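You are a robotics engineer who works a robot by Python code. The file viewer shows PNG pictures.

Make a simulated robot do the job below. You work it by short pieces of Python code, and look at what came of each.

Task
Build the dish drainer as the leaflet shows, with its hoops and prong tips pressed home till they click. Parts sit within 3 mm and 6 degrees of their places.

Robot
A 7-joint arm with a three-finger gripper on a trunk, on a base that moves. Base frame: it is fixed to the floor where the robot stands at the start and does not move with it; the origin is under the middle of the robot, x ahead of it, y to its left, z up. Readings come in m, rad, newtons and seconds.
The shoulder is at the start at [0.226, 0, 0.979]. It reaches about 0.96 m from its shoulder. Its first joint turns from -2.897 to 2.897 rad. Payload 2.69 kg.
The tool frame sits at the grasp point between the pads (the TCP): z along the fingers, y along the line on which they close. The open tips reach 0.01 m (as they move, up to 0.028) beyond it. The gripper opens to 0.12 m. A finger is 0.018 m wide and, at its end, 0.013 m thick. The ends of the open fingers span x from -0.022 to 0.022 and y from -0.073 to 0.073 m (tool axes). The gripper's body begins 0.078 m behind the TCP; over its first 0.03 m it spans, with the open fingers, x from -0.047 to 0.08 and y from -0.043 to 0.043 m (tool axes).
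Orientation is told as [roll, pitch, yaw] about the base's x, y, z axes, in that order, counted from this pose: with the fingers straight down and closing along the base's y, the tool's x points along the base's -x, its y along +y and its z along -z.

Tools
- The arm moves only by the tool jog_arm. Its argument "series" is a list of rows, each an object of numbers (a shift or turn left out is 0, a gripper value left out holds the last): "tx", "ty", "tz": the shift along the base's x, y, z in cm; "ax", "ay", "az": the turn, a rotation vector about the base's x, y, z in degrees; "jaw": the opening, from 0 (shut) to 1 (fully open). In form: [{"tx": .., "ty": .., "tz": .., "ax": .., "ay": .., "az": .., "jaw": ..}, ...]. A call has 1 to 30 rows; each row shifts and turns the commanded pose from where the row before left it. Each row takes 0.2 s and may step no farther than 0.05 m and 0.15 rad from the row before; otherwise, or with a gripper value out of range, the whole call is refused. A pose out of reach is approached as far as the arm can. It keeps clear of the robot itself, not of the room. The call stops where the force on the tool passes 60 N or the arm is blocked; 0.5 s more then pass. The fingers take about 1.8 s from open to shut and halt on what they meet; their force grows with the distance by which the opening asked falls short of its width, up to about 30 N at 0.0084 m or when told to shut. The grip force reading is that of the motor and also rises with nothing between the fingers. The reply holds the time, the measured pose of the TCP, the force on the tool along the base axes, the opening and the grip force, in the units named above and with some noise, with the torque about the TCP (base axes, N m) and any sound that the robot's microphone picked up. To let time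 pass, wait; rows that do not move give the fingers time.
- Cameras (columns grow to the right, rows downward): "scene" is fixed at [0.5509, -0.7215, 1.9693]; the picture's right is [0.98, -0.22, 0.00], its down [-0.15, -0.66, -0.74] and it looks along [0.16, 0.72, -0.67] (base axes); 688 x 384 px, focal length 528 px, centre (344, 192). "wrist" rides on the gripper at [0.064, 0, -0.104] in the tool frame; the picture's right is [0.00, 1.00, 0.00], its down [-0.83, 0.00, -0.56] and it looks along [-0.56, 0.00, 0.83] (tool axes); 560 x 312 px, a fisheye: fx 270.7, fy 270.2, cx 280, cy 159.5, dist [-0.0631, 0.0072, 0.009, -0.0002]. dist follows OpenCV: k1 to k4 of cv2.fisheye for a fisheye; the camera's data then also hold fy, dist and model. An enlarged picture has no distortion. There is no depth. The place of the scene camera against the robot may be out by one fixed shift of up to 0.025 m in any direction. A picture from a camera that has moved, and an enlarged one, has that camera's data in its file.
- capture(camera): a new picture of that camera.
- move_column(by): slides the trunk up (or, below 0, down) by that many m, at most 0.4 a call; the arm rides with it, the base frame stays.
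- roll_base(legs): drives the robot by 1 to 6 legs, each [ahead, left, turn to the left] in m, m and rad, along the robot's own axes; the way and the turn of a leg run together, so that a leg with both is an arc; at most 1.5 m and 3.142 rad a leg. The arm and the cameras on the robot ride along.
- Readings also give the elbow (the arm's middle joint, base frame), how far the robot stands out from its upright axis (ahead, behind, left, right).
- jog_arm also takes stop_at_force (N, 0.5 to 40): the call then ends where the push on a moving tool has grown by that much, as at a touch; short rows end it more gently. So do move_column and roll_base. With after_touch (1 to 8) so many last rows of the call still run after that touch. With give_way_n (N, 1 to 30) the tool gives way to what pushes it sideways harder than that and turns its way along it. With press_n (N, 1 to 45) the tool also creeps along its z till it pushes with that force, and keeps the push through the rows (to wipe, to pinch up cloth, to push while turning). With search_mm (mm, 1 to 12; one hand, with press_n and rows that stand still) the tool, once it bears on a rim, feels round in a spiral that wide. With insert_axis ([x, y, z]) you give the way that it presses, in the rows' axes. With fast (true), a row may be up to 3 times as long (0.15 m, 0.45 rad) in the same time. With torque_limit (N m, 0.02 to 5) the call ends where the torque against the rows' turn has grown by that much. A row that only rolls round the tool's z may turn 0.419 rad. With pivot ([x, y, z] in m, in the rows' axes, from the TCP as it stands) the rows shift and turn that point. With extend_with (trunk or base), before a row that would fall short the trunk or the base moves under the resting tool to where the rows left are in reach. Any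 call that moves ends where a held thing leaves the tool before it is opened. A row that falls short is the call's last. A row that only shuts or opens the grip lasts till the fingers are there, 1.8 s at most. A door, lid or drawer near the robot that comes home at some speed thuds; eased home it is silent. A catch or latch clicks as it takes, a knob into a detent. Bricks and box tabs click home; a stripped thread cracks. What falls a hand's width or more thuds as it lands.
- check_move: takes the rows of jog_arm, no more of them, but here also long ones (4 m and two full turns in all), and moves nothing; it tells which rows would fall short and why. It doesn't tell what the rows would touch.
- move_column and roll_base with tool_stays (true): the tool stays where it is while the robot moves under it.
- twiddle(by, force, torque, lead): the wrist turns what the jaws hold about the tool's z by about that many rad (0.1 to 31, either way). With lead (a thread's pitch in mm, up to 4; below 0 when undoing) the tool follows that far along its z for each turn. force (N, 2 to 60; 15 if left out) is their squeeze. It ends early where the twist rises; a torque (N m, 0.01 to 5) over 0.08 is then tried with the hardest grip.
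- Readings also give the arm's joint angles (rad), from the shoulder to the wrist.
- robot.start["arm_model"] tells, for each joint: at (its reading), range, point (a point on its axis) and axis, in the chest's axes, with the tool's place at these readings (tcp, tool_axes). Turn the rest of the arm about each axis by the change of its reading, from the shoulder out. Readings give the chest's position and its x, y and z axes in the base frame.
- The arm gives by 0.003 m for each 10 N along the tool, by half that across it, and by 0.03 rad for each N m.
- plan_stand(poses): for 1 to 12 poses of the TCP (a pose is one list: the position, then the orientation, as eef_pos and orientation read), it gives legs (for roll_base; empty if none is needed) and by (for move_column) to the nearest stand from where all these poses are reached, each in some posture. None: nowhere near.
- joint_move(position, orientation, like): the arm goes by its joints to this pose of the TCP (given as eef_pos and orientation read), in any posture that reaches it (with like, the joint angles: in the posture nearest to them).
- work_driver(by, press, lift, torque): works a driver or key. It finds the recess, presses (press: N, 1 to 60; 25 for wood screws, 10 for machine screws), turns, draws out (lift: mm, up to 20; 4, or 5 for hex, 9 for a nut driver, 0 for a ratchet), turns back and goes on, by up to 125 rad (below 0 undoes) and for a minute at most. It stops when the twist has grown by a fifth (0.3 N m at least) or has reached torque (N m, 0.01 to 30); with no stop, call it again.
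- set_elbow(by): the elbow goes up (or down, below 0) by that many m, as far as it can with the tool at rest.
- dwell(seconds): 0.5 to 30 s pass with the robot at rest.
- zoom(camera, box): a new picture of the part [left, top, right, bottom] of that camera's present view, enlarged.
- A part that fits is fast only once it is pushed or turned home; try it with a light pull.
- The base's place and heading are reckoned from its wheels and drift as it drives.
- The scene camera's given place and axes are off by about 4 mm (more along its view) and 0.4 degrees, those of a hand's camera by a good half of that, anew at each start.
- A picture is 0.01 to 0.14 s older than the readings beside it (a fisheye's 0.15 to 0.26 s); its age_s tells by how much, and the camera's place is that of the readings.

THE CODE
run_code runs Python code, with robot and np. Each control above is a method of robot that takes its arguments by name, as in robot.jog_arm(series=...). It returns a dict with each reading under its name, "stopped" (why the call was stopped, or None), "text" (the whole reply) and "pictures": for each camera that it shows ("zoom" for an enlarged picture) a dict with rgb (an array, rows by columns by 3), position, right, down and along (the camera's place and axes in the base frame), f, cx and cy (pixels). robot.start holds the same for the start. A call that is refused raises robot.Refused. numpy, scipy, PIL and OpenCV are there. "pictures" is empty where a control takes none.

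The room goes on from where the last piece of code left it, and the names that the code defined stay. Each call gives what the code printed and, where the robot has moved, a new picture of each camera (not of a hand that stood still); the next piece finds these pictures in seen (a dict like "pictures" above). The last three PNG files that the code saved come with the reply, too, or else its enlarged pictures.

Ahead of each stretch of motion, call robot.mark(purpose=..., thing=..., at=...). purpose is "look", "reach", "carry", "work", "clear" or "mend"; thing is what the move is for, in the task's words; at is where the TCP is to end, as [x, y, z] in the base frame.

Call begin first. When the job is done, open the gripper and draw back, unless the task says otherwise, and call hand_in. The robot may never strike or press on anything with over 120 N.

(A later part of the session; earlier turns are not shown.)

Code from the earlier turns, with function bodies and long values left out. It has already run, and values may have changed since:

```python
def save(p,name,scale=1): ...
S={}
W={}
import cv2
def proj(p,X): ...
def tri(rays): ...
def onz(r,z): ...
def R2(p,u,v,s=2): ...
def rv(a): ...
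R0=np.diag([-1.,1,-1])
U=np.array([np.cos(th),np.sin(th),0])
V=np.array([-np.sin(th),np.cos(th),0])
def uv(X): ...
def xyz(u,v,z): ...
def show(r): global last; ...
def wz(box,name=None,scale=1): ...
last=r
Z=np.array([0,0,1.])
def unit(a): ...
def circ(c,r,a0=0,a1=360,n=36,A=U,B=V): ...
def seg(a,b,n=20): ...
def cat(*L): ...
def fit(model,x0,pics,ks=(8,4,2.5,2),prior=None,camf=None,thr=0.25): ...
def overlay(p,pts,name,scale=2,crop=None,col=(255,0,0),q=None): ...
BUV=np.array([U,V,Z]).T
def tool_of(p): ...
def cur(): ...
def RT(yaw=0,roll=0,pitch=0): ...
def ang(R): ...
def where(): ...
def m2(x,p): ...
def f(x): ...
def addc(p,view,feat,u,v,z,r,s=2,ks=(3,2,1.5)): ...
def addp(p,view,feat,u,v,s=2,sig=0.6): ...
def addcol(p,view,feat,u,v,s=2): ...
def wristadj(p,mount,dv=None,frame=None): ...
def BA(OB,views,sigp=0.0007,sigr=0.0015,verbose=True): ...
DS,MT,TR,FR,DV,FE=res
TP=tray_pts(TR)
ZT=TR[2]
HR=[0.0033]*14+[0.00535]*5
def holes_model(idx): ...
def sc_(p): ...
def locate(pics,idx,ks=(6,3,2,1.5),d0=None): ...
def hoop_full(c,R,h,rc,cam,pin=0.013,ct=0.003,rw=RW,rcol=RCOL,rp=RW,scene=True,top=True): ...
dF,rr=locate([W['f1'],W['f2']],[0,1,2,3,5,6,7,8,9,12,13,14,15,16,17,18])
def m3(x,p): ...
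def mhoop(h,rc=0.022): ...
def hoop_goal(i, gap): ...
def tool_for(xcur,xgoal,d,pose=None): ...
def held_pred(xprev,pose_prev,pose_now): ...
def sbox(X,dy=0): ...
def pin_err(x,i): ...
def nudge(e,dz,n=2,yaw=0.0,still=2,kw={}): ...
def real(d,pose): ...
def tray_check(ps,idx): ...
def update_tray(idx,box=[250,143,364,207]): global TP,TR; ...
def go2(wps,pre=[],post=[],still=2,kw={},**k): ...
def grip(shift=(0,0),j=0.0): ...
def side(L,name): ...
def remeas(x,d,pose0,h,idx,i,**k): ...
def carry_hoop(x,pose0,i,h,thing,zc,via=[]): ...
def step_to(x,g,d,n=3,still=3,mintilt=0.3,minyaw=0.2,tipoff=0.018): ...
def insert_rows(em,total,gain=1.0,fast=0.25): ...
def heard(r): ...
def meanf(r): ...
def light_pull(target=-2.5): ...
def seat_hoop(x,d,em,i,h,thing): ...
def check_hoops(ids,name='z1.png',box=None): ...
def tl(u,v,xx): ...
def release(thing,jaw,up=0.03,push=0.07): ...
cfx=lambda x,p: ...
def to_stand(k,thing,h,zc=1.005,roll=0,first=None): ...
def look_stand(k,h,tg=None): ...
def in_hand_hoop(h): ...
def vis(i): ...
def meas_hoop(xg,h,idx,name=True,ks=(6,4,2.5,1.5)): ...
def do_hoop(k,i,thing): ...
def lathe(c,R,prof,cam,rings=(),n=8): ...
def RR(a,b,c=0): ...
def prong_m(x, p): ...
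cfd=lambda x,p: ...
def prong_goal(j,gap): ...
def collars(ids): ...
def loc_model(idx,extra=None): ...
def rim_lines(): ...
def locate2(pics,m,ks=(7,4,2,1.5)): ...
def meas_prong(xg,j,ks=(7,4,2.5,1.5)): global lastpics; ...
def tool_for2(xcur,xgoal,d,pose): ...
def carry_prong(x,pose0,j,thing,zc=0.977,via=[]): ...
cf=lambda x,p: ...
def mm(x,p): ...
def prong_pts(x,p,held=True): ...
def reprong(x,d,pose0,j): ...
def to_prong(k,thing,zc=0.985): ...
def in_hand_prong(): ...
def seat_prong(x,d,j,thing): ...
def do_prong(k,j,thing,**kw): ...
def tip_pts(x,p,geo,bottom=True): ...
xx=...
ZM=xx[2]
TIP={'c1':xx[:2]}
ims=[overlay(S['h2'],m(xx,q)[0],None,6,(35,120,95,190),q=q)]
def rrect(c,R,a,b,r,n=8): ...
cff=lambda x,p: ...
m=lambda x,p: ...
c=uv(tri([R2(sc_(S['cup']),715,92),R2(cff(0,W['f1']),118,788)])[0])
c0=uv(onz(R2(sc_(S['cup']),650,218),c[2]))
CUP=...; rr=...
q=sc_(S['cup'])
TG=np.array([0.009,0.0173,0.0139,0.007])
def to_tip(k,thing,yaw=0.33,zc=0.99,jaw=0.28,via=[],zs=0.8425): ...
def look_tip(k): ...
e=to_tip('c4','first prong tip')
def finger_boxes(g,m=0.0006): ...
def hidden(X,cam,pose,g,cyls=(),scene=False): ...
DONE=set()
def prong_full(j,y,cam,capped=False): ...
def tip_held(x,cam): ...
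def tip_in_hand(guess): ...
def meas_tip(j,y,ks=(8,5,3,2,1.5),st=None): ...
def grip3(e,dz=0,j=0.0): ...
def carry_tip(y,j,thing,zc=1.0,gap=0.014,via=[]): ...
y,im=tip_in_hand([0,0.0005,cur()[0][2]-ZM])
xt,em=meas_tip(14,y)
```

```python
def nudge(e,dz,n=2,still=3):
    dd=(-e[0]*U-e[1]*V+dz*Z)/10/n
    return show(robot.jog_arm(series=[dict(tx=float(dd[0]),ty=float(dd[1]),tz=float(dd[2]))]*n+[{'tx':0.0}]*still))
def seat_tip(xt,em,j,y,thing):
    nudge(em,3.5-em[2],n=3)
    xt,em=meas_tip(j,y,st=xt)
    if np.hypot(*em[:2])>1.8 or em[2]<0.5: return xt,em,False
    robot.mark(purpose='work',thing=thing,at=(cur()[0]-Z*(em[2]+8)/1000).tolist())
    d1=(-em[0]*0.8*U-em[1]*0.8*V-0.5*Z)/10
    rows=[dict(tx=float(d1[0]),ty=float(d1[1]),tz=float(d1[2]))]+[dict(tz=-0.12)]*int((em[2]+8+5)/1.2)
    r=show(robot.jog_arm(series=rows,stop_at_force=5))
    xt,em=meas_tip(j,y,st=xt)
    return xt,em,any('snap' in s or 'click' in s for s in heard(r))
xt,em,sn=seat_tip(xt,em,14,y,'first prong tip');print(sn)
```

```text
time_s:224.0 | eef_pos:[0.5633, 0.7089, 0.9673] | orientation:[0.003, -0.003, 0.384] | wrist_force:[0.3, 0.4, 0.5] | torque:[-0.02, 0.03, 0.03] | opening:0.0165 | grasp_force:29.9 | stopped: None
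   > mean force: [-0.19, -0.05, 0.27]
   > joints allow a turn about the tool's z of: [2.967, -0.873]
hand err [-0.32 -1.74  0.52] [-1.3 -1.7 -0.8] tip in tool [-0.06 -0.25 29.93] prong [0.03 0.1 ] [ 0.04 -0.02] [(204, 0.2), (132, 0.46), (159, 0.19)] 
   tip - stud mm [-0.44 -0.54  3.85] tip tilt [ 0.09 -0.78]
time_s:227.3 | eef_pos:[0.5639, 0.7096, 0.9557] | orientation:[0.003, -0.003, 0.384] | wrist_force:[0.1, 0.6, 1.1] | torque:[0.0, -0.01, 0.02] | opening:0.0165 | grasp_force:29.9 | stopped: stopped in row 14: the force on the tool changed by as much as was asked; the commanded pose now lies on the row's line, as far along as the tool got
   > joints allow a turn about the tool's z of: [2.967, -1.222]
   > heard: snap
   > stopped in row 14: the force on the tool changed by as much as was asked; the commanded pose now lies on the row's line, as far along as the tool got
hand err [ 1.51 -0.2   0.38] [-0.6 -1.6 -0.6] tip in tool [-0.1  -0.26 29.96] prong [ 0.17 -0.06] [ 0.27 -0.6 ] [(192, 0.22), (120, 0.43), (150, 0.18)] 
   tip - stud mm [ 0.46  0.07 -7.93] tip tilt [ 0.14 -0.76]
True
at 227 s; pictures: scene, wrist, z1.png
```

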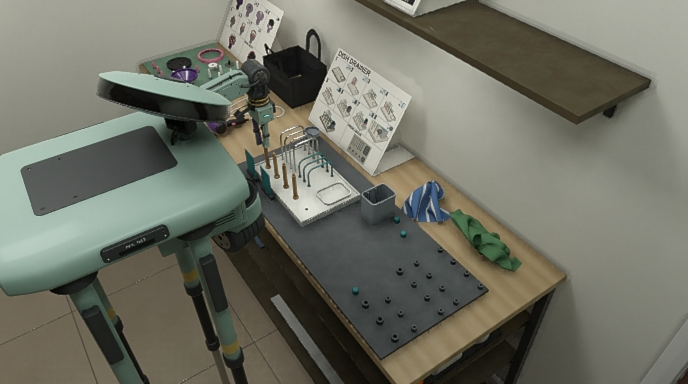

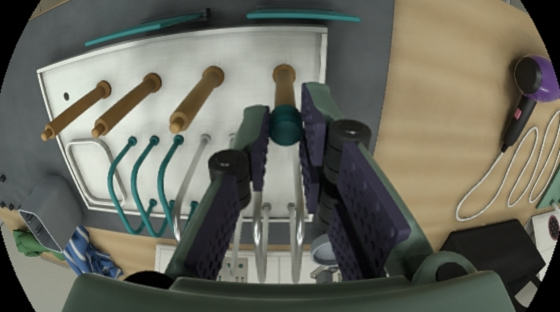

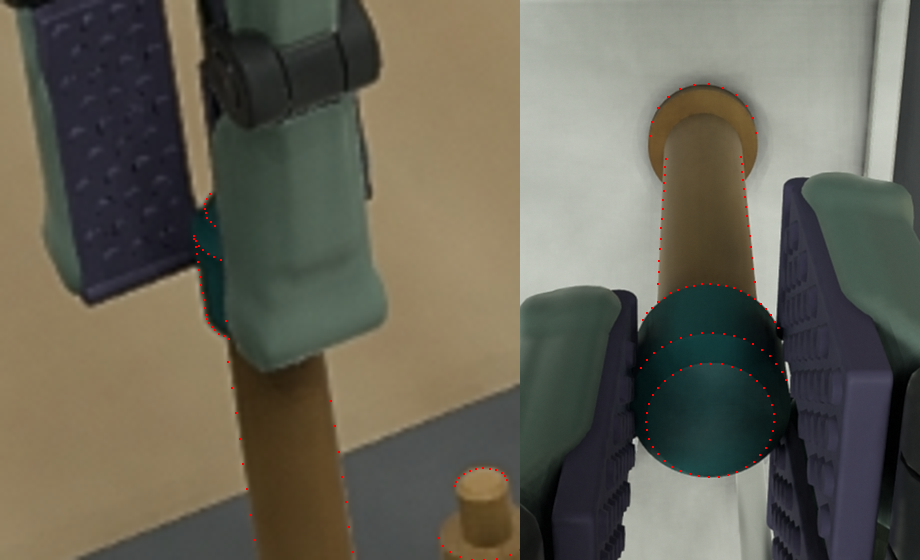

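```python
DONE.add(14)
def do_tip(k,j,thing,**kw):
    e=to_tip(k,thing,zc=1.0,zs=0.842,**kw);assert np.hypot(*e)<3.5
    grip3(e,np.clip((0.842-cur()[0][2])*1000,-1.5,0.5));assert 0.014<last['opening']<0.02
    y,im=tip_in_hand([0,-0.0002,cur()[0][2]-ZM])
    assert np.abs(y[3:]).max()<0.04
    carry_tip(y,j,thing,gap=0.012)
    xt,em=meas_tip(j,y);sn=False
    if np.hypot(*em[:2])<4.5 and em[2]>7: xt,em,sn=seat_tip(xt,em,j,y,thing)
    print('snapped',sn)
    if sn: DONE.add(j)
    return y,xt,em,sn
release('first prong tip',0.25,push=0.04)
y,xt,em,sn=do_tip('c2',15,'second prong tip')
```

```text
time_s:227.9 | eef_pos:[0.564, 0.7103, 0.9553] | orientation:[0.003, -0.003, 0.384] | wrist_force:[-0.5, 0.6, -0.8] | torque:[0.05, 0.01, 0.0] | opening:0.0299 | grasp_force:0.0 | stopped: None
   > joints allow a turn about the tool's z of: [2.967, -1.222]
time_s:232.2 | eef_pos:[0.9322, 0.3215, 0.8397] | orientation:[-0.001, 0.003, 0.385] | wrist_force:[-0.9, 0.5, 0.2] | torque:[0.03, 0.0, 0.06] | opening:0.034 | grasp_force:0.0 | stopped: None
   > mean force: [0.44, -0.27, -0.7]
   > joints allow a turn about the tool's z of: [4.189, -1.92]
TCP uvz [0.2841 0.3123 0.8398] rpy [-0.01  0.13  0.33] | eef [0.2844 0.3142 0.8397] [-0.06  0.17  0.06] q [-0.703, 1.798, 1.606, 1.888, -1.778, -1.47, -1.176] chest z 1.0259
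tip - grip mm [-0.8  1.5] [(56, 0.55)]
time_s:233.1 | eef_pos:[0.9296, 0.3202, 0.8422] | orientation:[-0.001, 0.003, 0.385] | wrist_force:[0.9, -0.1, 0.5] | torque:[0.01, -0.01, 0.01] | opening:0.0169 | grasp_force:28.5 | stopped: None
   > mean force: [0.0, 0.07, -0.02]
   > joints allow a turn about the tool's z of: [4.189, -1.92]
TCP uvz [0.2832 0.3144 0.8411] rpy [-0.06  0.17  0.23] | eef [0.2815 0.314  0.8422] [-0.06  0.17  0.06] q [-0.709, 1.798, 1.602, 1.892, -1.78, -1.471, -1.175] chest z 1.0259
tip in tool mm [ 0.47  0.16 29.87] tilt [ 0.6 -0.3] [(99, 0.34)]
time_s:237.4 | eef_pos:[0.5894, 0.6534, 0.9767] | orientation:[-0.001, 0.003, 0.385] | wrist_force:[0.5, -0.4, -0.5] | torque:[0.02, 0.0, -0.04] | opening:0.0169 | grasp_force:30.3 | stopped: None
   > mean force: [-0.3, 0.19, -0.55]
   > joints allow a turn about the tool's z of: [3.142, -0.524]
TCP uvz [0.0921 0.7481 0.9766] rpy [0.04 0.05 0.31] | eef [0.0909 0.7504 0.9767] [-0.06  0.17  0.06] q [-1.925, 1.868, 1.25, 1.974, -1.976, -1.738, -0.138] chest z 1.0246
hand err [-0.79 -0.69  0.87] [-0.5  1.5 -0.7] tip in tool [ 0.45  0.16 29.46] prong [-0.36 -0.11] [0.09 0.04] [(253, 0.23), (140, 0.39), (211, 0.17)] 
   tip - stud mm [ 0.83 -0.97 14.33] tip tilt [ 0.65 -0.14]
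time_s:238.7 | eef_pos:[0.5896, 0.6532, 0.9655] | orientation:[-0.001, 0.003, 0.385] | wrist_force:[-0.1, -0.6, 0.8] | torque:[-0.03, 0.0, 0.01] | opening:0.0169 | grasp_force:30.5 | stopped: None
   > mean force: [-0.03, -0.79, 0.0]
   > joints allow a turn about the tool's z of: [3.142, -0.524]
hand err [-0.09 -0.33  1.29] [ 0.4 -0.9  1.3] tip in tool [ 0.54  0.14 29.32] prong [-0.37 -0.15] [0.11 0.02] [(244, 0.21), (131, 0.41), (199, 0.17)] 
   tip - stud mm [0.01 0.02 3.29] tip tilt [ 0.7  -0.19]
time_s:241.6 | eef_pos:[0.5874, 0.6538, 0.9556] | orientation:[-0.003, 0.002, 0.385] | wrist_force:[0.3, -1.5, 0.9] | torque:[-0.01, -0.01, 0.02] | opening:0.0169 | grasp_force:29.9 | stopped: stopped in row 12: the force on the tool changed by as much as was asked; the commanded pose now lies on the row's line, as far along as the tool got
   > joints allow a turn about the tool's z of: [3.142, -0.698]
   > heard: snap
   > stopped in row 12: the force on the tool changed by as much as was asked; the commanded pose now lies on the row's line, as far along as the tool got
hand err [ 0.02 -0.82  0.24] [ 1.2 -2.1 -0.8] tip in tool [ 0.54  0.16 29.28] prong [-0.5   0.26] [ 0.04 -0.13] [(232, 0.23), (119, 0.44), (190, 0.18)] 
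   tip - stud mm [ 0.29 -0.03 -7.94] tip tilt [ 0.53 -0.24]
snapped True
at 242 s; pictures: scene, wrist, z1.png
```

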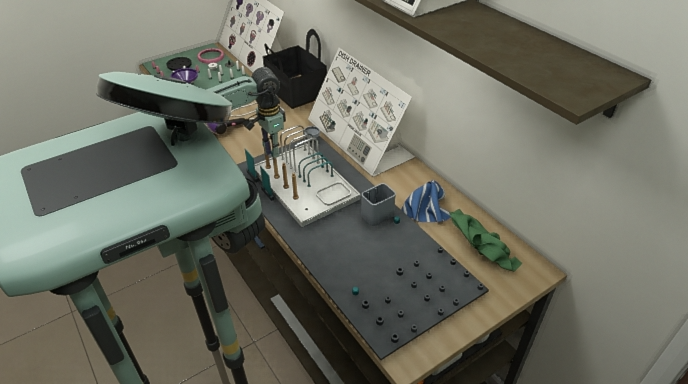

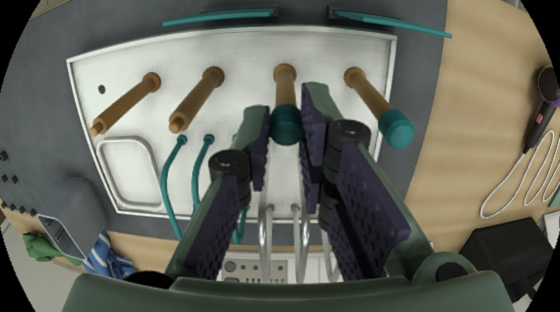

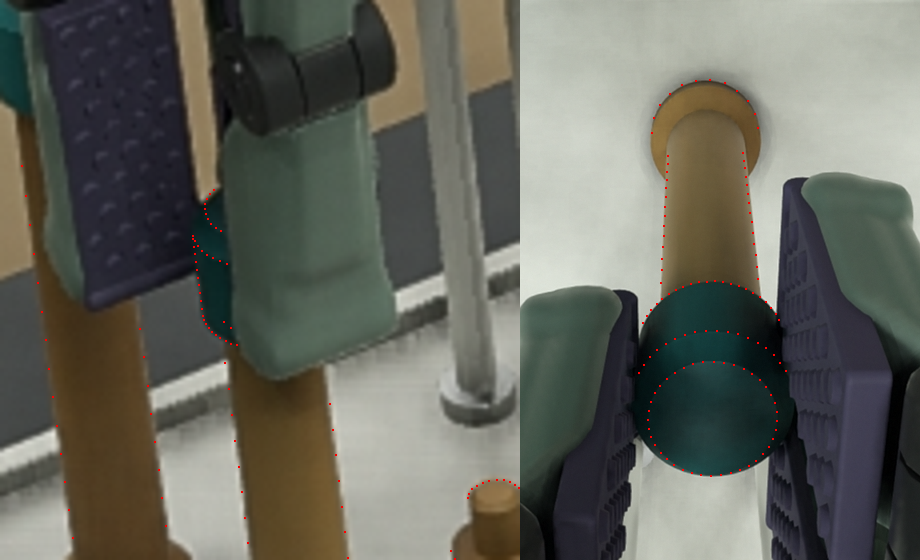

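```python
def cup_m(x,p): return cat(rrect(xyz(*x[:3]),RR(0,0,x[3]),x[4],x[5],x[6]),rrect(xyz(*x[:3]),RR(0,0,x[3]),x[4]-x[7],x[5]-x[7],x[6]-x[7]))
S['cup2']=robot.zoom(camera='scene',box=[325,176,439,240])['pictures']['zoom']
CUP,rr=fit(cup_m,[0.2735,0.4303,0.9018,0.01,0.047,0.033,0.012,0.0025],[S['cup2'],W['f1']],ks=(2,1.5,1.5,1.2),camf=cff,prior=np.r_[[0.01]*3,0.1,[0.005]*3,0.0003]);print('cup',CUP,rr)
q=sc_(S['cup2']);A=overlay(S['cup2'],cup_m(CUP,q)[0],None,2.4,(210,20,470,310),q=q)
q=cff(0,W['f1']);B=overlay(W['f1'],cup_m(CUP,q)[0],None,5,(0,280,120,410),q=q);side([A,B],'z1.png')
def cup_dist(P_):
    d_=np.abs(rv([0,0,-CUP[3]])[:2,:2]@(P_-CUP[:2]).T).T-(CUP[4:6]-CUP[6]);return np.linalg.norm(np.maximum(d_,0),axis=1)+np.minimum(d_.max(1),0)-CUP[6]
for yaw in (-90,-95,-100,-105,-110):
    Rm=BUV.T@RT(yaw);out=[]
    for g in (0.03,0.017):
        P_=np.array([[xx_,yy_,0] for lo,hi in finger_boxes(g,0)[:9] for xx_ in np.linspace(lo[0],hi[0],3) for yy_ in np.linspace(lo[1],hi[1],5)])
        dd=cup_dist((P_@Rm.T)[:,:2]+TIP['c3']);out.append((round(dd[:45].min()*1000,1),round(dd[45:].min()*1000,1)))
    print(yaw,out)
```

```text
cup [0.2731 0.4299 0.9019 0.0144 0.0461 0.0341 0.0145 0.0032] [(112, 0.09), (63, 0.13)]
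-90 [(np.float64(11.7), np.float64(7.1)), (np.float64(11.8), np.float64(3.3))]
-95 [(np.float64(8.6), np.float64(9.4)), (np.float64(9.3), np.float64(4.9))]
-100 [(np.float64(5.6), np.float64(11.7)), (np.float64(6.8), np.float64(6.7))]
-105 [(np.float64(2.8), np.float64(14.0)), (np.float64(4.6), np.float64(8.6))]
-110 [(np.float64(0.1), np.float64(16.3)), (np.float64(2.4), np.float64(10.6))]
at 242 s; pictures: z1.png
```

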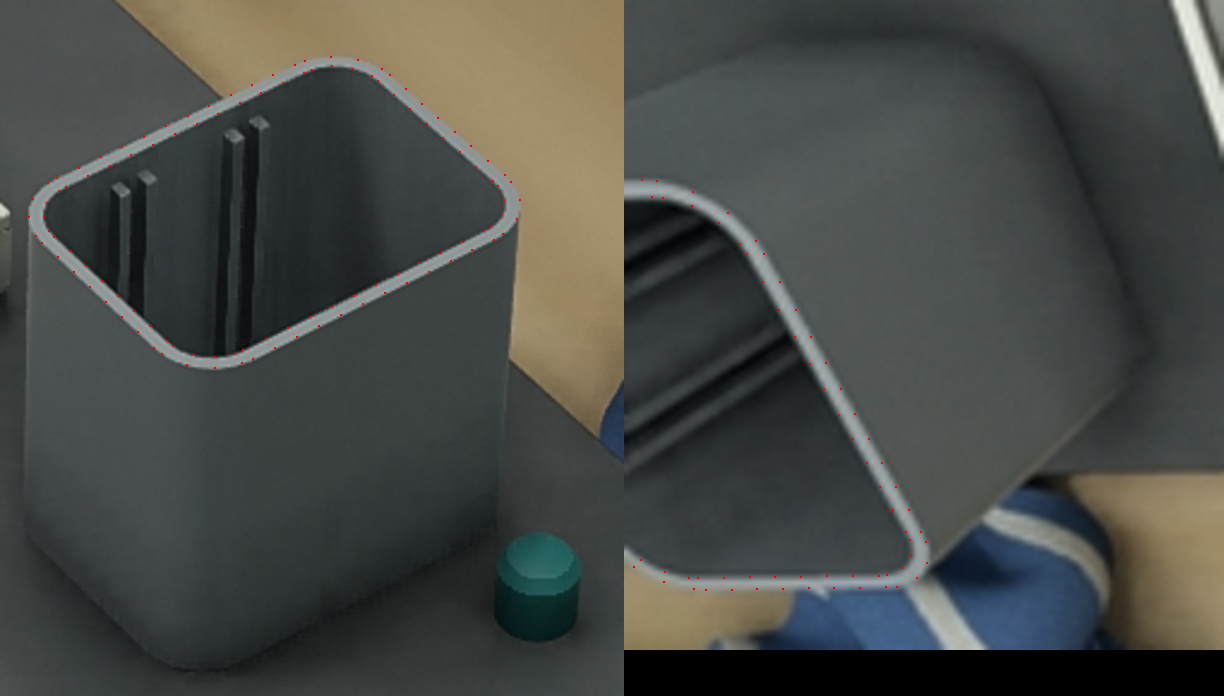

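```python
def to_tip(k,thing,yaw=0.33,zc=1.0,jaw=0.28,zs=0.8432,top=0.125,bl=0.035):
    c=TIP[k];t,R=cur();a=uv(t);Rg=RT(yaw);tg=xyz(c[0],c[1],zs)
    robot.mark(purpose='reach',thing=thing,at=tg.tolist())
    go2([(xyz(a[0],a[1],zc),None),(tg+Z*top,Rg),(tg,Rg)],blend=[0.02,bl],acc=0.014,jaw=jaw,jaw_span=(0.3,1))
    return look_tip(k)
release('second prong tip',0.25,push=0.04)
e=to_tip('c3','third prong tip',yaw=-98,jaw=0.26,top=0.15,bl=0.025)
```

```text
time_s:242.3 | eef_pos:[0.5862, 0.6544, 0.9542] | orientation:[-0.003, 0.002, 0.385] | wrist_force:[-0.9, 1.2, 0.4] | torque:[-0.01, -0.03, -0.01] | opening:0.0295 | grasp_force:0.1 | stopped: None
   > joints allow a turn about the tool's z of: [3.142, -0.698]
time_s:246.8 | eef_pos:[0.9278, 0.3819, 0.8448] | orientation:[0.001, 0.004, -1.325] | wrist_force:[-0.3, 0.6, 0.3] | torque:[0.02, 0.0, 0.03] | opening:0.0309 | grasp_force:0.1 | stopped: None
   > mean force: [-0.19, -0.12, -0.54]
   > joints allow a turn about the tool's z of: [2.269, -3.665]
TCP uvz [0.3034 0.3686 0.8445] rpy [  0.12   0.1  -97.73] | eef [0.303  0.3719 0.8448] [  0.06   0.23 -97.92] q [-0.813, 1.716, 1.534, 1.857, -1.717, -1.567, 0.658] chest z 1.0234
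tip - grip mm [1.6 4.5] [(0, None)]
at 247 s; pictures: scene, wrist, z1.png
```

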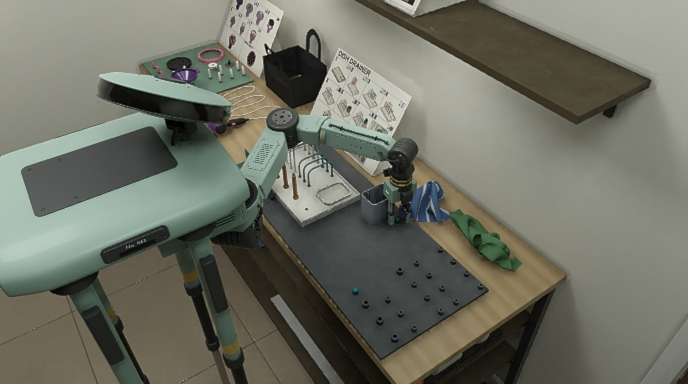

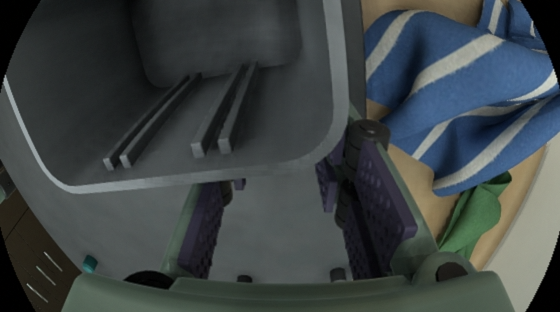

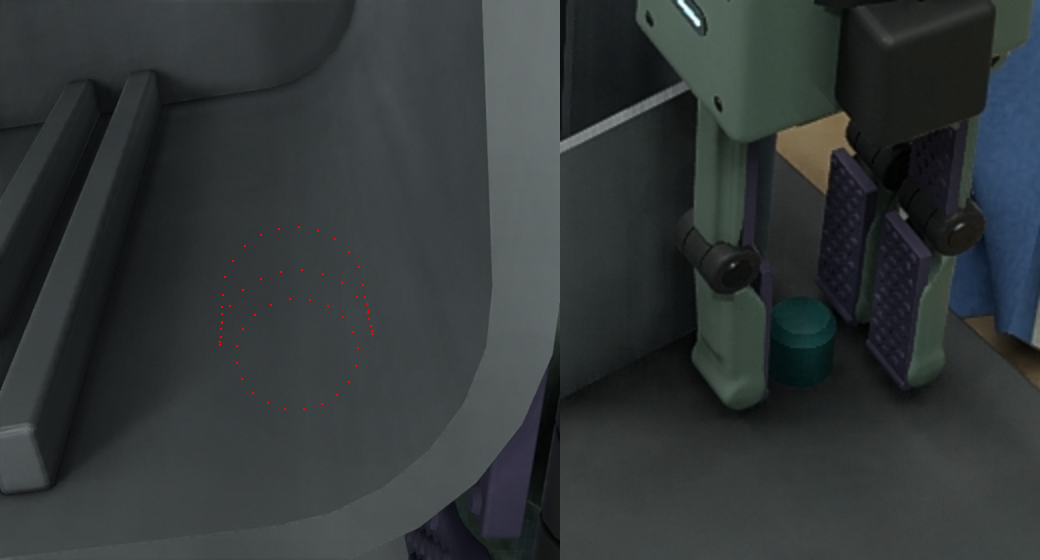

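```python
W['cupin']=wz([30,0,380,210])
M_=cup_m(CUP,None)
dC,rr=fit(lambda x,p:M_,np.zeros(6),[W['cupin']],ks=(12,8,5,3,2),camf=lambda x,p:wristadj(p,MT,x),prior=np.r_[[0.002]*3,[0.002]*3],thr=0.15)
print(BUV.T@dC[:3],BUV.T@dC[3:],rr);t,R=real(dC,cur());print(uv(t),TIP['c3'])
q=wristadj(W['cupin'],MT,dC);A=overlay(W['cupin'],M_[0],None,1.3,q=q)
ps=robot.zoom(camera='scene',box=sbox(xyz(*TIP['c3'],0.83)))['pictures']['zoom'];q=sc_(ps);g=last['opening']/2
P_=np.concatenate([seg(t+R@[x0,s_*g,0.028],t+R@[x1,s_*g,0.028],6)[0] for x0,x1,s_ in ((-0.009,0.009,-1),(0.004,0.022,1),(-0.022,-0.004,1))]+[tip_pts([*TIP['c3'],ZM,0,0],q,TG)[0]])
side([A,overlay(ps,P_,None,4.5,(274,130,414,260),q=q)],'z1.png')
```

```text
[-0.0001 -0.0009 -0.    ] [-0.0001  0.0024 -0.0001] [(81, 0.35)]
[0.3033 0.3677 0.8444] [0.3048 0.3731]
at 247 s; pictures: z1.png
```

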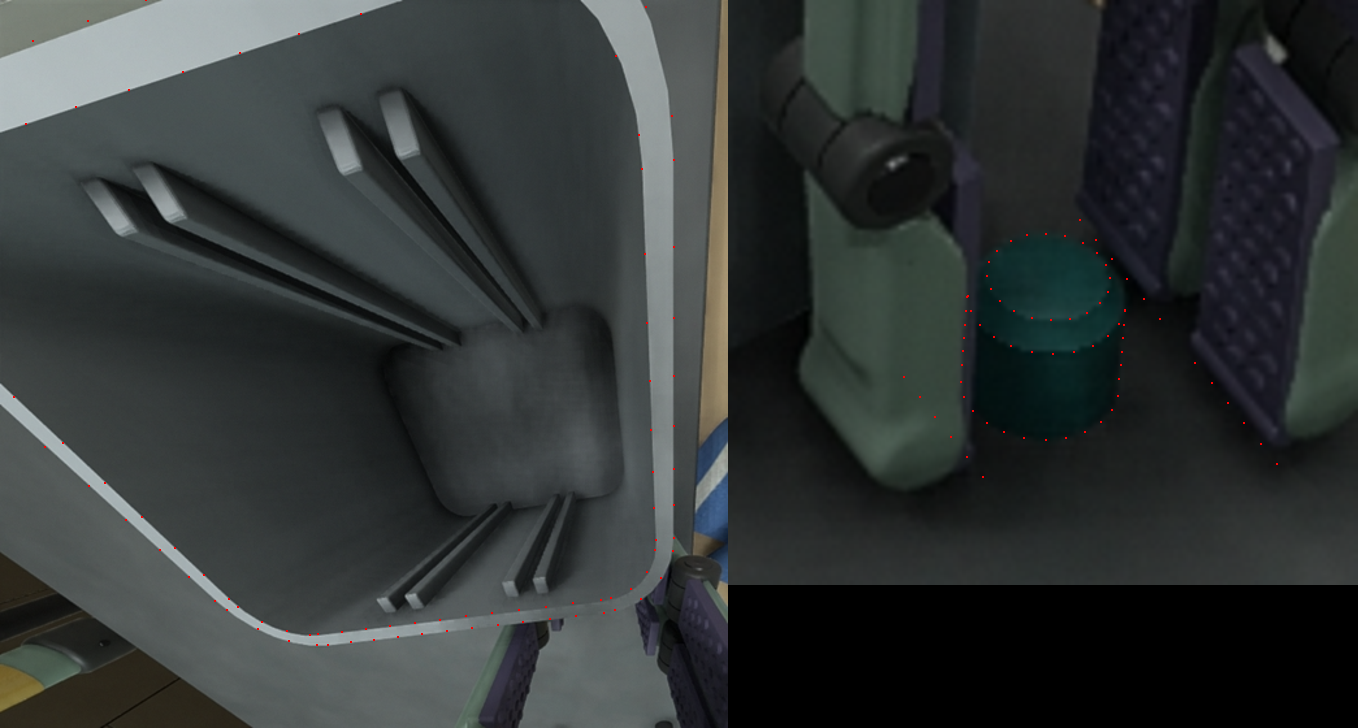

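```python
dd=(1.2*U+4.2*V-1.8*Z)/10
r=show(robot.jog_arm(series=[dict(tx=float(dd[0]),ty=float(dd[1]),tz=float(dd[2])),{'tx':0.0},{'jaw':0.0},{'tx':0.0}]));t,R=where()
assert 0.014<last['opening']<0.02
y=np.array([0,0,t[2]-ZM,0,0])
R1=RT(0.33);t1=TP[16]+Z*(0.1+0.014)-R1@y[:3];a=uv(t)
robot.mark(purpose='carry',thing='third prong tip',at=(t1-Z*0.022).tolist())
go2([(xyz(a[0],a[1],0.985),None),(np.r_[t1[:2],1.005],R1),(t1,R1)],blend=[0.035,0.02],acc=0.014,still=3)
y,im=tip_in_hand(y[:3]);im.save('z2.png')
xt,em=meas_tip(16,y)
```

```text
time_s:248.5 | eef_pos:[0.9271, 0.387, 0.8435] | orientation:[0.001, 0.004, -1.325] | wrist_force:[-0.4, 0.3, -0.4] | torque:[0.02, 0.05, 0.0] | opening:0.017 | grasp_force:30.3 | stopped: None
   > mean force: [-0.17, 0.1, 0.11]
   > joints allow a turn about the tool's z of: [2.269, -3.84]
TCP uvz [0.3052 0.3758 0.8422] rpy [  0.07   0.17 -97.67] | eef [0.3042 0.3769 0.8435] [  0.06   0.23 -97.92] q [-0.822, 1.712, 1.534, 1.854, -1.714, -1.569, 0.668] chest z 1.0234
time_s:253.2 | eef_pos:[0.6121, 0.595, 0.98] | orientation:[0.004, 0.0, 0.385] | wrist_force:[-0.9, -1.0, -0.8] | torque:[-0.03, -0.03, -0.02] | opening:0.017 | grasp_force:29.7 | stopped: None
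   > mean force: [-0.27, -0.14, -0.19]
   > joints allow a turn about the tool's z of: [3.316, -0.175]
TCP uvz [0.0915 0.6864 0.9793] rpy [ 0.06 -0.16  0.3 ] | eef [0.0901 0.6877 0.98  ] [0.23 0.   0.06] q [-1.908, 1.885, 1.192, 2.114, -2.037, -1.714, -0.307] chest z 1.0235
tip in tool mm [-0.64 -0.04 31.46] tilt [ 0.5 -0.5] [(103, 0.34)]
hand err [-0.41 -0.66  0.28] [2.  1.8 0.4] tip in tool [-0.54 -0.04 31.2 ] prong [0.11 0.27] [0.03 0.02] [(293, 0.2), (157, 0.42), (209, 0.18)] 
   tip - stud mm [ 0.83 -1.25 14.62] tip tilt [ 0.69 -0.57]
at 253 s; pictures: scene, wrist, z2.png, z1.png
```

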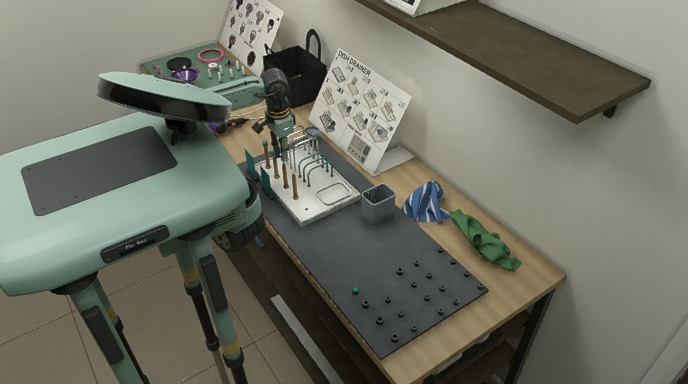

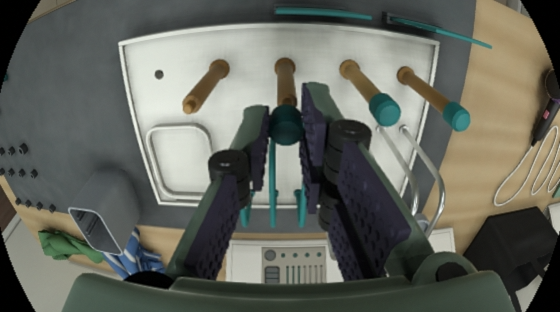

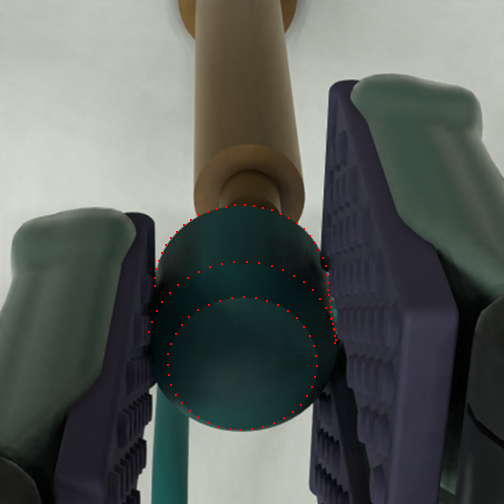

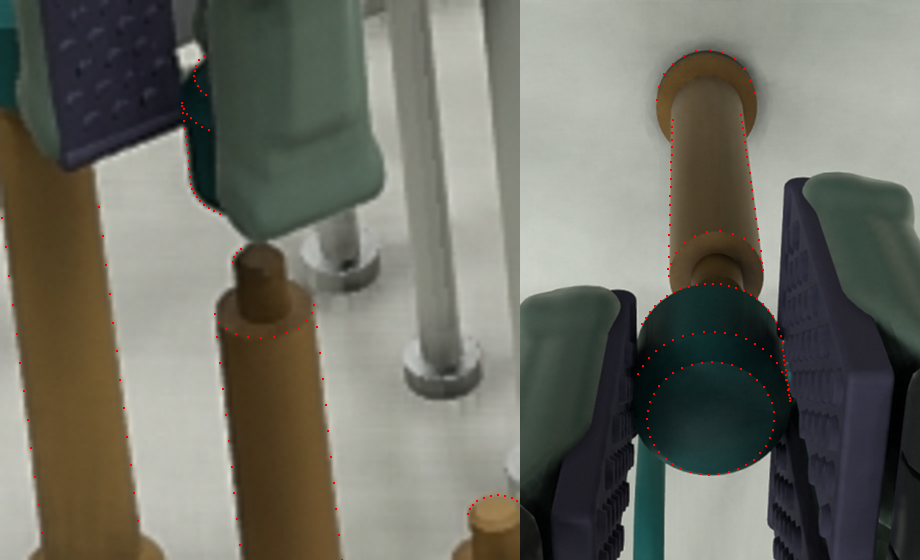

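```python
xt,em,sn=seat_tip(xt,em,16,y,'third prong tip');print(sn)
def do_tip(k,j,thing,**kw):
    e=to_tip(k,thing,**kw);assert np.hypot(*e)<3.5
    grip3(e,np.clip((0.842-cur()[0][2])*1000,-1.5,0.5));assert 0.014<last['opening']<0.02
    y,im=tip_in_hand([0,-0.0002,cur()[0][2]-ZM])
    assert np.abs(y[3:]).max()<0.04
    carry_tip(y,j,thing,gap=0.012,zc=0.99)
    xt,em=meas_tip(j,y);sn=False
    if np.hypot(*em[:2])<4.5 and em[2]>7: xt,em,sn=seat_tip(xt,em,j,y,thing)
    print('snapped',sn)
    if sn: DONE.add(j)
    return y,xt,em,sn
if sn:
    DONE.add(16);release('third prong tip',0.25,push=0.04)
    y,xt,em,sn=do_tip('c1',17,'fourth prong tip')
```

```text
time_s:254.5 | eef_pos:[0.6129, 0.5968, 0.9677] | orientation:[0.004, 0.0, 0.387] | wrist_force:[-0.3, 0.3, 0.3] | torque:[0.02, -0.01, 0.0] | opening:0.017 | grasp_force:29.4 | stopped: None
   > mean force: [0.05, 0.18, 0.26]
   > joints allow a turn about the tool's z of: [3.316, -0.349]
hand err [0.29 0.37 0.13] [-0.6  0.5  0.3] tip in tool [-0.45 -0.04 31.08] prong [0.07 0.29] [0.05 0.05] [(289, 0.18), (152, 0.39), (199, 0.19)] 
   tip - stud mm [0.79 0.86 3.57] tip tilt [ 0.64 -0.53]
time_s:257.6 | eef_pos:[0.6112, 0.5952, 0.9568] | orientation:[0.002, 0.0, 0.387] | wrist_force:[0.0, 0.0, 0.7] | torque:[-0.02, -0.03, 0.0] | opening:0.017 | grasp_force:29.9 | stopped: stopped in row 13: the force on the tool changed by as much as was asked; the commanded pose now lies on the row's line, as far along as the tool got
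   > joints allow a turn about the tool's z of: [3.316, -0.524]
   > heard: snap
   > stopped in row 13: the force on the tool changed by as much as was asked; the commanded pose now lies on the row's line, as far along as the tool got
hand err [-0.6  -0.06  0.36] [-0.3 -0.1  1.7] tip in tool [-0.5  -0.04 31.12] prong [0.24 0.3 ] [ 0.55 -0.11] [(273, 0.2), (136, 0.41), (186, 0.18)] 
   tip - stud mm [ 0.24  0.11 -7.79] tip tilt [ 0.59 -0.52]
True
time_s:258.3 | eef_pos:[0.6109, 0.5961, 0.9554] | orientation:[0.001, -0.001, 0.385] | wrist_force:[-0.5, -0.9, -0.1] | torque:[-0.01, -0.01, -0.05] | opening:0.03 | grasp_force:0.0 | stopped: None
   > joints allow a turn about the tool's z of: [3.316, -0.524]
time_s:262.2 | eef_pos:[0.7433, 0.1462, 0.8426] | orientation:[0.0, -0.004, 0.386] | wrist_force:[-0.3, 0.9, 0.2] | torque:[-0.01, 0.0, -0.02] | opening:0.0333 | grasp_force:0.1 | stopped: None
   > mean force: [0.05, 0.14, 0.15]
   > joints allow a turn about the tool's z of: [4.887, -1.047]
TCP uvz [0.043  0.2212 0.8425] rpy [-0.1  -0.26  0.24] | eef [0.0436 0.2225 0.8426] [ 0.   -0.23  0.12] q [-0.496, 1.801, 1.466, 2.454, -1.794, -1.457, -1.965] chest z 1.0238
tip - grip mm [0.4 1.7] [(56, 0.39)]
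time_s:263.1 | eef_pos:[0.7428, 0.1478, 0.843] | orientation:[0.0, -0.004, 0.386] | wrist_force:[-0.2, 0.2, 0.4] | torque:[0.02, -0.02, 0.0] | opening:0.0169 | grasp_force:29.0 | stopped: None
   > mean force: [0.19, -0.21, 0.27]
   > joints allow a turn about the tool's z of: [4.887, -1.047]
TCP uvz [0.0439 0.2218 0.843 ] rpy [-0.12 -0.22  0.28] | eef [0.0437 0.2241 0.843 ] [ 0.   -0.23  0.12] q [-0.503, 1.799, 1.464, 2.456, -1.794, -1.459, -1.96] chest z 1.0238
tip in tool mm [ 0.46 -0.21 31.8 ] tilt [-1.2  0. ] [(98, 0.37)]
time_s:267.0 | eef_pos:[0.6361, 0.5382, 0.9775] | orientation:[-0.005, 0.002, 0.385] | wrist_force:[0.1, -0.3, 0.2] | torque:[0.0, 0.0, 0.03] | opening:0.0169 | grasp_force:29.2 | stopped: None
   > mean force: [0.2, -0.39, -0.34]
   > joints allow a turn about the tool's z of: [3.665, -0.349]
TCP uvz [0.0927 0.626  0.9779] rpy [-0.1  -0.    0.25] | eef [0.0911 0.6261 0.9775] [-0.29  0.11  0.06] q [-1.829, 1.857, 1.133, 2.227, -2.073, -1.721, -0.508] chest z 1.0257
hand err [-0.34 -1.8   0.14] [-0.8 -0.2  1.5] tip in tool [ 0.56 -0.2  31.15] prong [-0.39 -0.1 ] [ 0.15 -0.06] [(207, 0.25), (143, 0.33), (141, 0.18)] 
   tip - stud mm [ 1.14 -0.49 13.17] tip tilt [-1.29  0.  ]
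time_s:268.3 | eef_pos:[0.6365, 0.5378, 0.967] | orientation:[-0.005, 0.002, 0.385] | wrist_force:[-0.6, -0.6, -0.3] | torque:[0.0, -0.01, 0.01] | opening:0.0169 | grasp_force:29.7 | stopped: None
   > mean force: [0.36, 0.1, 0.13]
   > joints allow a turn about the tool's z of: [3.665, -0.349]
hand err [ 0.7  -0.21 -0.24] [-1.2  0.3  0. ] tip in tool [ 0.61 -0.2  31.06] prong [-0.44 -0.09] [0.03 0.07] [(195, 0.23), (130, 0.42), (128, 0.16)] 
   tip - stud mm [-0.46 -0.25  2.65] tip tilt [-1.42  0.14]
time_s:271.5 | eef_pos:[0.6351, 0.5404, 0.9554] | orientation:[0.0, 0.0, 0.384] | wrist_force:[-0.8, 0.9, 0.5] | torque:[0.1, -0.02, 0.02] | opening:0.0169 | grasp_force:29.8 | stopped: stopped in row 13: the force on the tool changed by as much as was asked; the commanded pose now lies on the row's line, as far along as the tool got
   > joints allow a turn about the tool's z of: [3.665, -0.524]
   > heard: snap
   > stopped in row 13: the force on the tool changed by as much as was asked; the commanded pose now lies on the row's line, as far along as the tool got
hand err [ 0.57 -0.1   0.5 ] [-1.  -0.9  0.3] tip in tool [ 0.58 -0.21 31.12] prong [-0.57 -0.26] [-0.34 -0.09] [(187, 0.23), (123, 0.36), (119, 0.17)] 
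   tip - stud mm [ 0.32  0.02 -8.  ] tip tilt [-1.21  0.02]
snapped True
at 272 s; pictures: scene, wrist, z1.png
```

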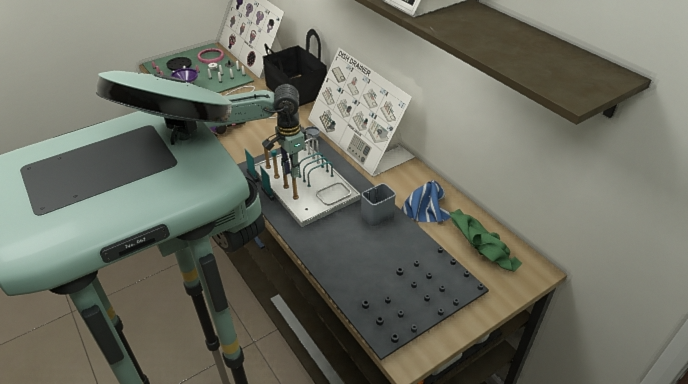

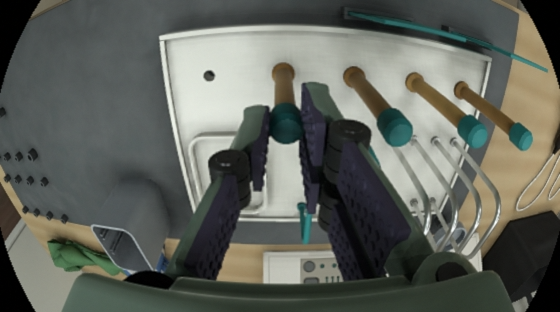

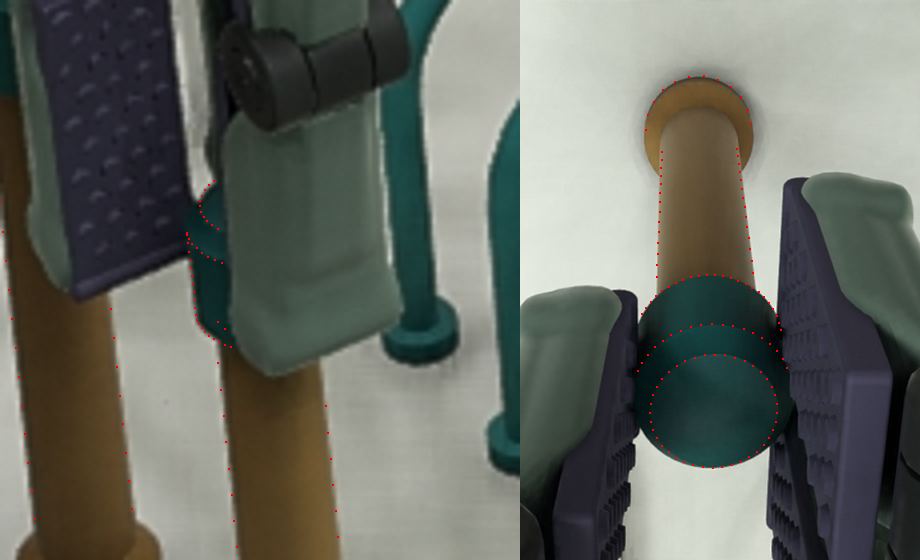

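```python
S['rim']=robot.zoom(camera='scene',box=[275,160,389,224])['pictures']['zoom']
xx=tray_check(S['rim'],[18])
c0=uv(onz(R2(sc_(S['trayB']),1010,295),ZT+0.008));print(c0)
RIM,rr=fit(cup_m,[c0[0],c0[1],ZT+0.008,TR[3],0.05,0.038,0.018,0.0035],[S['trayB'],W['f1']],ks=(4,2.5,1.5,1.5,1.2),camf=cff,prior=np.r_[[0.01]*3,0.002,[0.005]*3,0.001],thr=0.15);print('rim',RIM,rr)
q=sc_(S['trayB']);A=overlay(S['trayB'],cup_m(RIM,q)[0],None,2.6,(385,65,625,240),q=q)
q=cff(0,W['f1']);B=overlay(W['f1'],cup_m(RIM,q)[0],None,3.4,(90,195,215,330),q=q);side([A,B],'z1.png')
q=wristadj(W['cupin'],MT,dC);qs=sc_(S['cup'])
Rc=RR(0,0,CUP[3])
def incup(X): return (Rc.T@(X-xyz(*CUP[:3]))*1000).round(1)
for a,b in (((112,208),(521,200)),((164,194),(543,188)),((340,142),(615,152)),((399,124),(637,142))):
    X,e=tri([R2(q,*a,1.3),R2(qs,*b)]);print('far rib top',incup(X),np.round(e,4));zr=X[2]
for a in ((386,604),(414,600),(511,588),(541,583)): print('near rib top',incup(onz(R2(q,*a,1.3),zr)))
for a in ((410,345),(605,330),(622,470),(455,513)): print('floor corner',incup(onz(R2(q,*a,1.3),0.814)))
```

```text
tray shift mm, mrad [  6.73  -1.85 -26.36] [(20, 0.09)]
[0.1994 0.5683 0.8417]
rim [0.1991 0.5699 0.8387 0.007  0.0484 0.0362 0.019  0.0001] [(112, 0.15), (112, 0.67)]
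far rib top [-18.6  29.   -6.7] [0.0001 0.0001]
far rib top [-11.4  29.1  -6.6] [0.0001 0.0001]
far rib top [11.5 28.9 -6. ] [0.0001 0.0001]
far rib top [18.5 28.8 -6. ] [0. 0.]
near rib top [-18.3 -28.6  -6. ]
near rib top [-11.3 -28.5  -6. ]
near rib top [ 11.7 -28.7  -6. ]
near rib top [ 18.6 -28.4  -6. ]
floor corner [-29.1  30.5 -87.9]
floor corner [ 41.1  23.9 -87.9]
floor corner [ 42.4 -22.2 -87.9]
floor corner [-39.2 -29.3 -87.9]
at 272 s; pictures: z1.png
```

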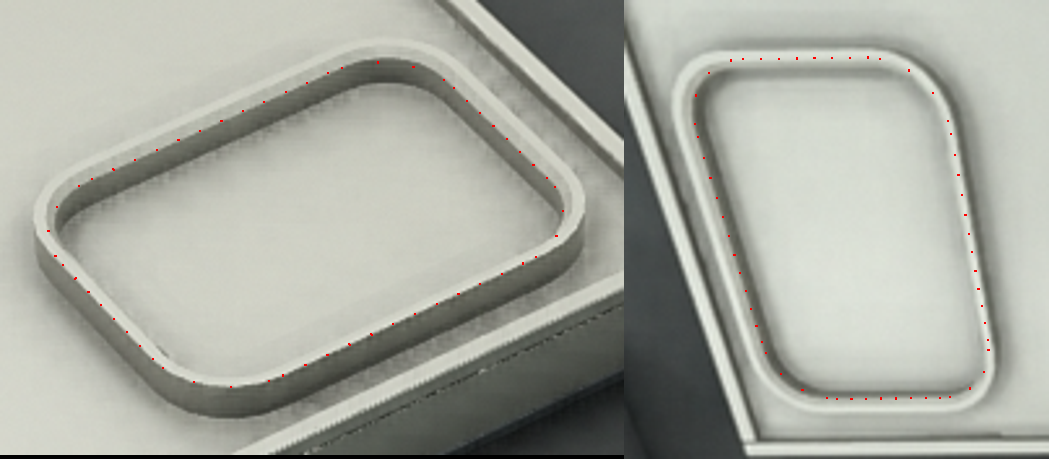

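```python
def rim_m(x,p):
    cam=np.array(p['position']);c=xyz(x[0],x[1],ZT);R=RR(0,0,x[3])
    top=rrect(c+Z*x[2],R,x[4],x[5],x[6]);bo=rrect(c,R,x[4],x[5],x[6]);bi=rrect(c,R,x[4]-x[7],x[5]-x[7],x[6]-x[7])
    def facing(L):
        n=np.cross(L[1],Z);n*=np.sign(((L[0]-c)*n).sum(1))[:,None];return (unit(cam-L[0])*n).sum(1)
    a=facing(bo0)>0.25 if False else None
    k1=FAC[p['f']>3000]
    return cat(top,(bo[0][k1>0.25],bo[1][k1>0.25]),(bi[0][k1<-0.25],bi[1][k1<-0.25]))
x0=[0.1994,0.5695,0.008,TR[3],0.051,0.039,0.0195,0.0042];FAC={}
for p in (S['trayB'],W['f1']):
    q=cff(0,p);c=xyz(x0[0],x0[1],ZT);L=rrect(c,RR(0,0,x0[3]),*x0[4:7]);n=np.cross(L[1],Z);n*=np.sign(((L[0]-c)*n).sum(1))[:,None];FAC[p['f']>3000]=(unit(np.array(q['position'])-L[0])*n).sum(1)
RIM,rr=fit(rim_m,x0,[S['trayB'],W['f1']],ks=(2.5,1.5,1.5,1.2),camf=cff,prior=np.r_[[0.005]*3,0.002,[0.005]*3,0.001],thr=0.12);print('rim',RIM,rr)
q=sc_(S['trayB']);A=overlay(S['trayB'],rim_m(RIM,q)[0],None,2.6,(385,65,625,240),q=q)
# dividers
qa=sc_(S['trayA']);qb=sc_(S['trayB'])
for nm,q,pts in (('far stand',qa,[(141,562),(254,689),(288,674)]),('near stand',qb,[(140,258),(262,394),(297,379)])):
    print(nm,[uv(onz(R2(q,*a),ZM)) for a in pts])
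W['dv']=wz([330,0,520,60]);save(W['dv'],'z2.png',1.5);A.save('z1.png');print(W['dv']['f'])
```

```text
rim [0.1995 0.5694 0.0089 0.0068 0.0511 0.0391 0.0196 0.0044] [(110, 0.08), (97, 0.11)]
far stand [array([0.0268, 0.8574, 0.811 ]), array([0.0283, 0.7887, 0.811 ]), array([0.0392, 0.7891, 0.811 ])]
near stand [array([0.0271, 0.746 , 0.811 ]), array([0.0289, 0.6778, 0.811 ]), array([0.0396, 0.6778, 0.811 ])]
287.7
at 272 s; pictures: z2.png, z1.png
```

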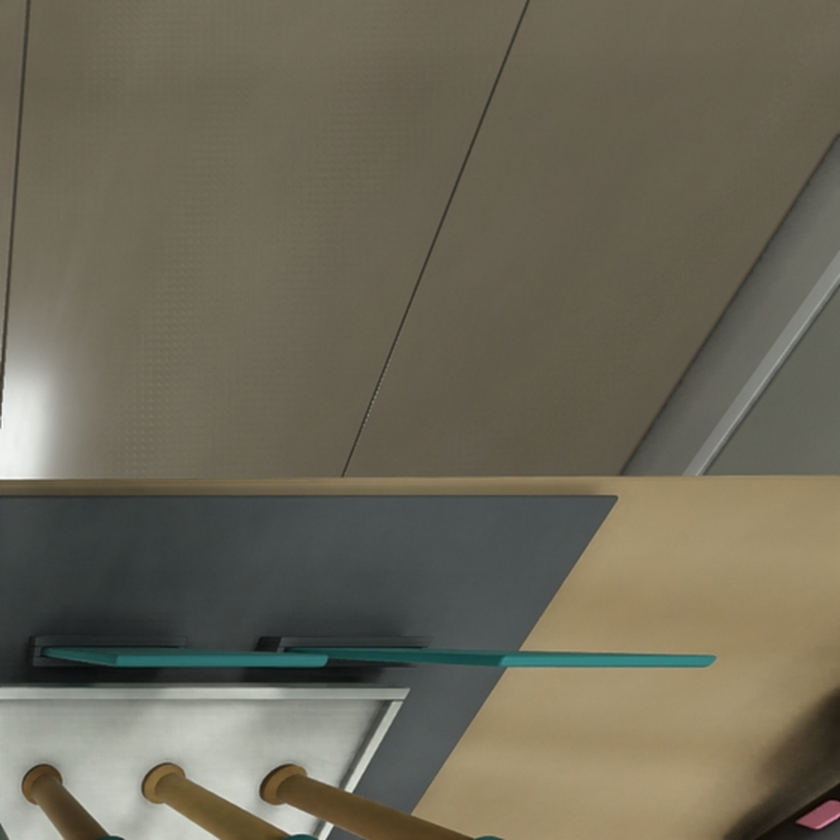

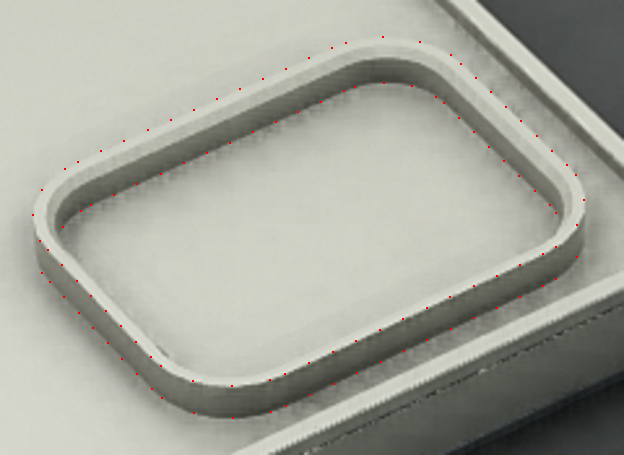

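```python
release('fourth prong tip',0.25,push=0.04)
t,R=cur();a=uv(t);Rg=RT(np.degrees(CUP[3]));tg=xyz(CUP[0],CUP[1],0.901)
robot.mark(purpose='reach',thing='cutlery cup',at=tg.tolist())
go2([(xyz(a[0],a[1],0.995),None),(tg+Z*0.075,Rg),(tg,Rg)],blend=[0.015,0.025],vmax=0.035,acc=0.012,jaw=0.72,jaw_span=(0.2,1))
def cup_locate(ps_too=True):
    pw=wz([150,0,420,200]);pose=tool_of(pw);q=wristadj(pw,MT);M_=cup_m(CUP,None);ok=~hidden(M_[0],np.array(q['position']),pose,last['opening'])
    Mv=(M_[0][ok],M_[1][ok])
    d,rr=fit(lambda x,p:Mv,np.zeros(6),[pw],ks=(7,4,3,2),camf=lambda x,p:wristadj(p,MT,x),prior=np.r_[[0.002]*3,[0.002]*3],thr=0.15)
    q=wristadj(pw,MT,d);t,R=real(d,pose);print(rr,'hand',uv(t),ang(R),'cup',CUP[:4])
    ps=robot.zoom(camera='scene',box=sbox(xyz(*CUP[:3])))['pictures']['zoom']
    side([overlay(pw,Mv[0],None,1,q=q),overlay(ps,None,None,1.5,(190,0,500,384))],'z1.png');return d,(CUP[:2]-uv(t)[:2])*1000
d,e=cup_locate();print(e)
```

```text
time_s:272.2 | eef_pos:[0.6366, 0.5395, 0.9561] | orientation:[0.0, 0.0, 0.384] | wrist_force:[0.5, 0.5, 0.0] | torque:[0.02, 0.0, 0.02] | opening:0.0297 | grasp_force:0.0 | stopped: None
   > joints allow a turn about the tool's z of: [3.665, -0.524]
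time_s:275.3 | eef_pos:[0.8774, 0.4251, 0.9019] | orientation:[0.003, 0.003, 0.388] | wrist_force:[-0.3, 0.4, -0.8] | torque:[0.02, -0.02, 0.0] | opening:0.087 | grasp_force:0.0 | stopped: None
   > mean force: [-0.39, -0.13, -0.43]
   > joints allow a turn about the tool's z of: [4.014, -2.094]
TCP uvz [0.2732 0.43   0.9017] rpy [-0.02  0.21  0.63] | eef [0.2724 0.4308 0.9019] [0.17 0.17 0.23] q [-1.009, 1.859, 1.468, 1.941, -1.878, -1.562, -0.956] chest z 1.0252
[(76, 0.24)] hand [0.2736 0.4288 0.9025] [-0.0201  0.2063  0.6219] cup [0.2731 0.4299 0.9019 0.0144]
[-0.4573  1.1384]
at 275 s; pictures: scene, wrist, z1.png
```

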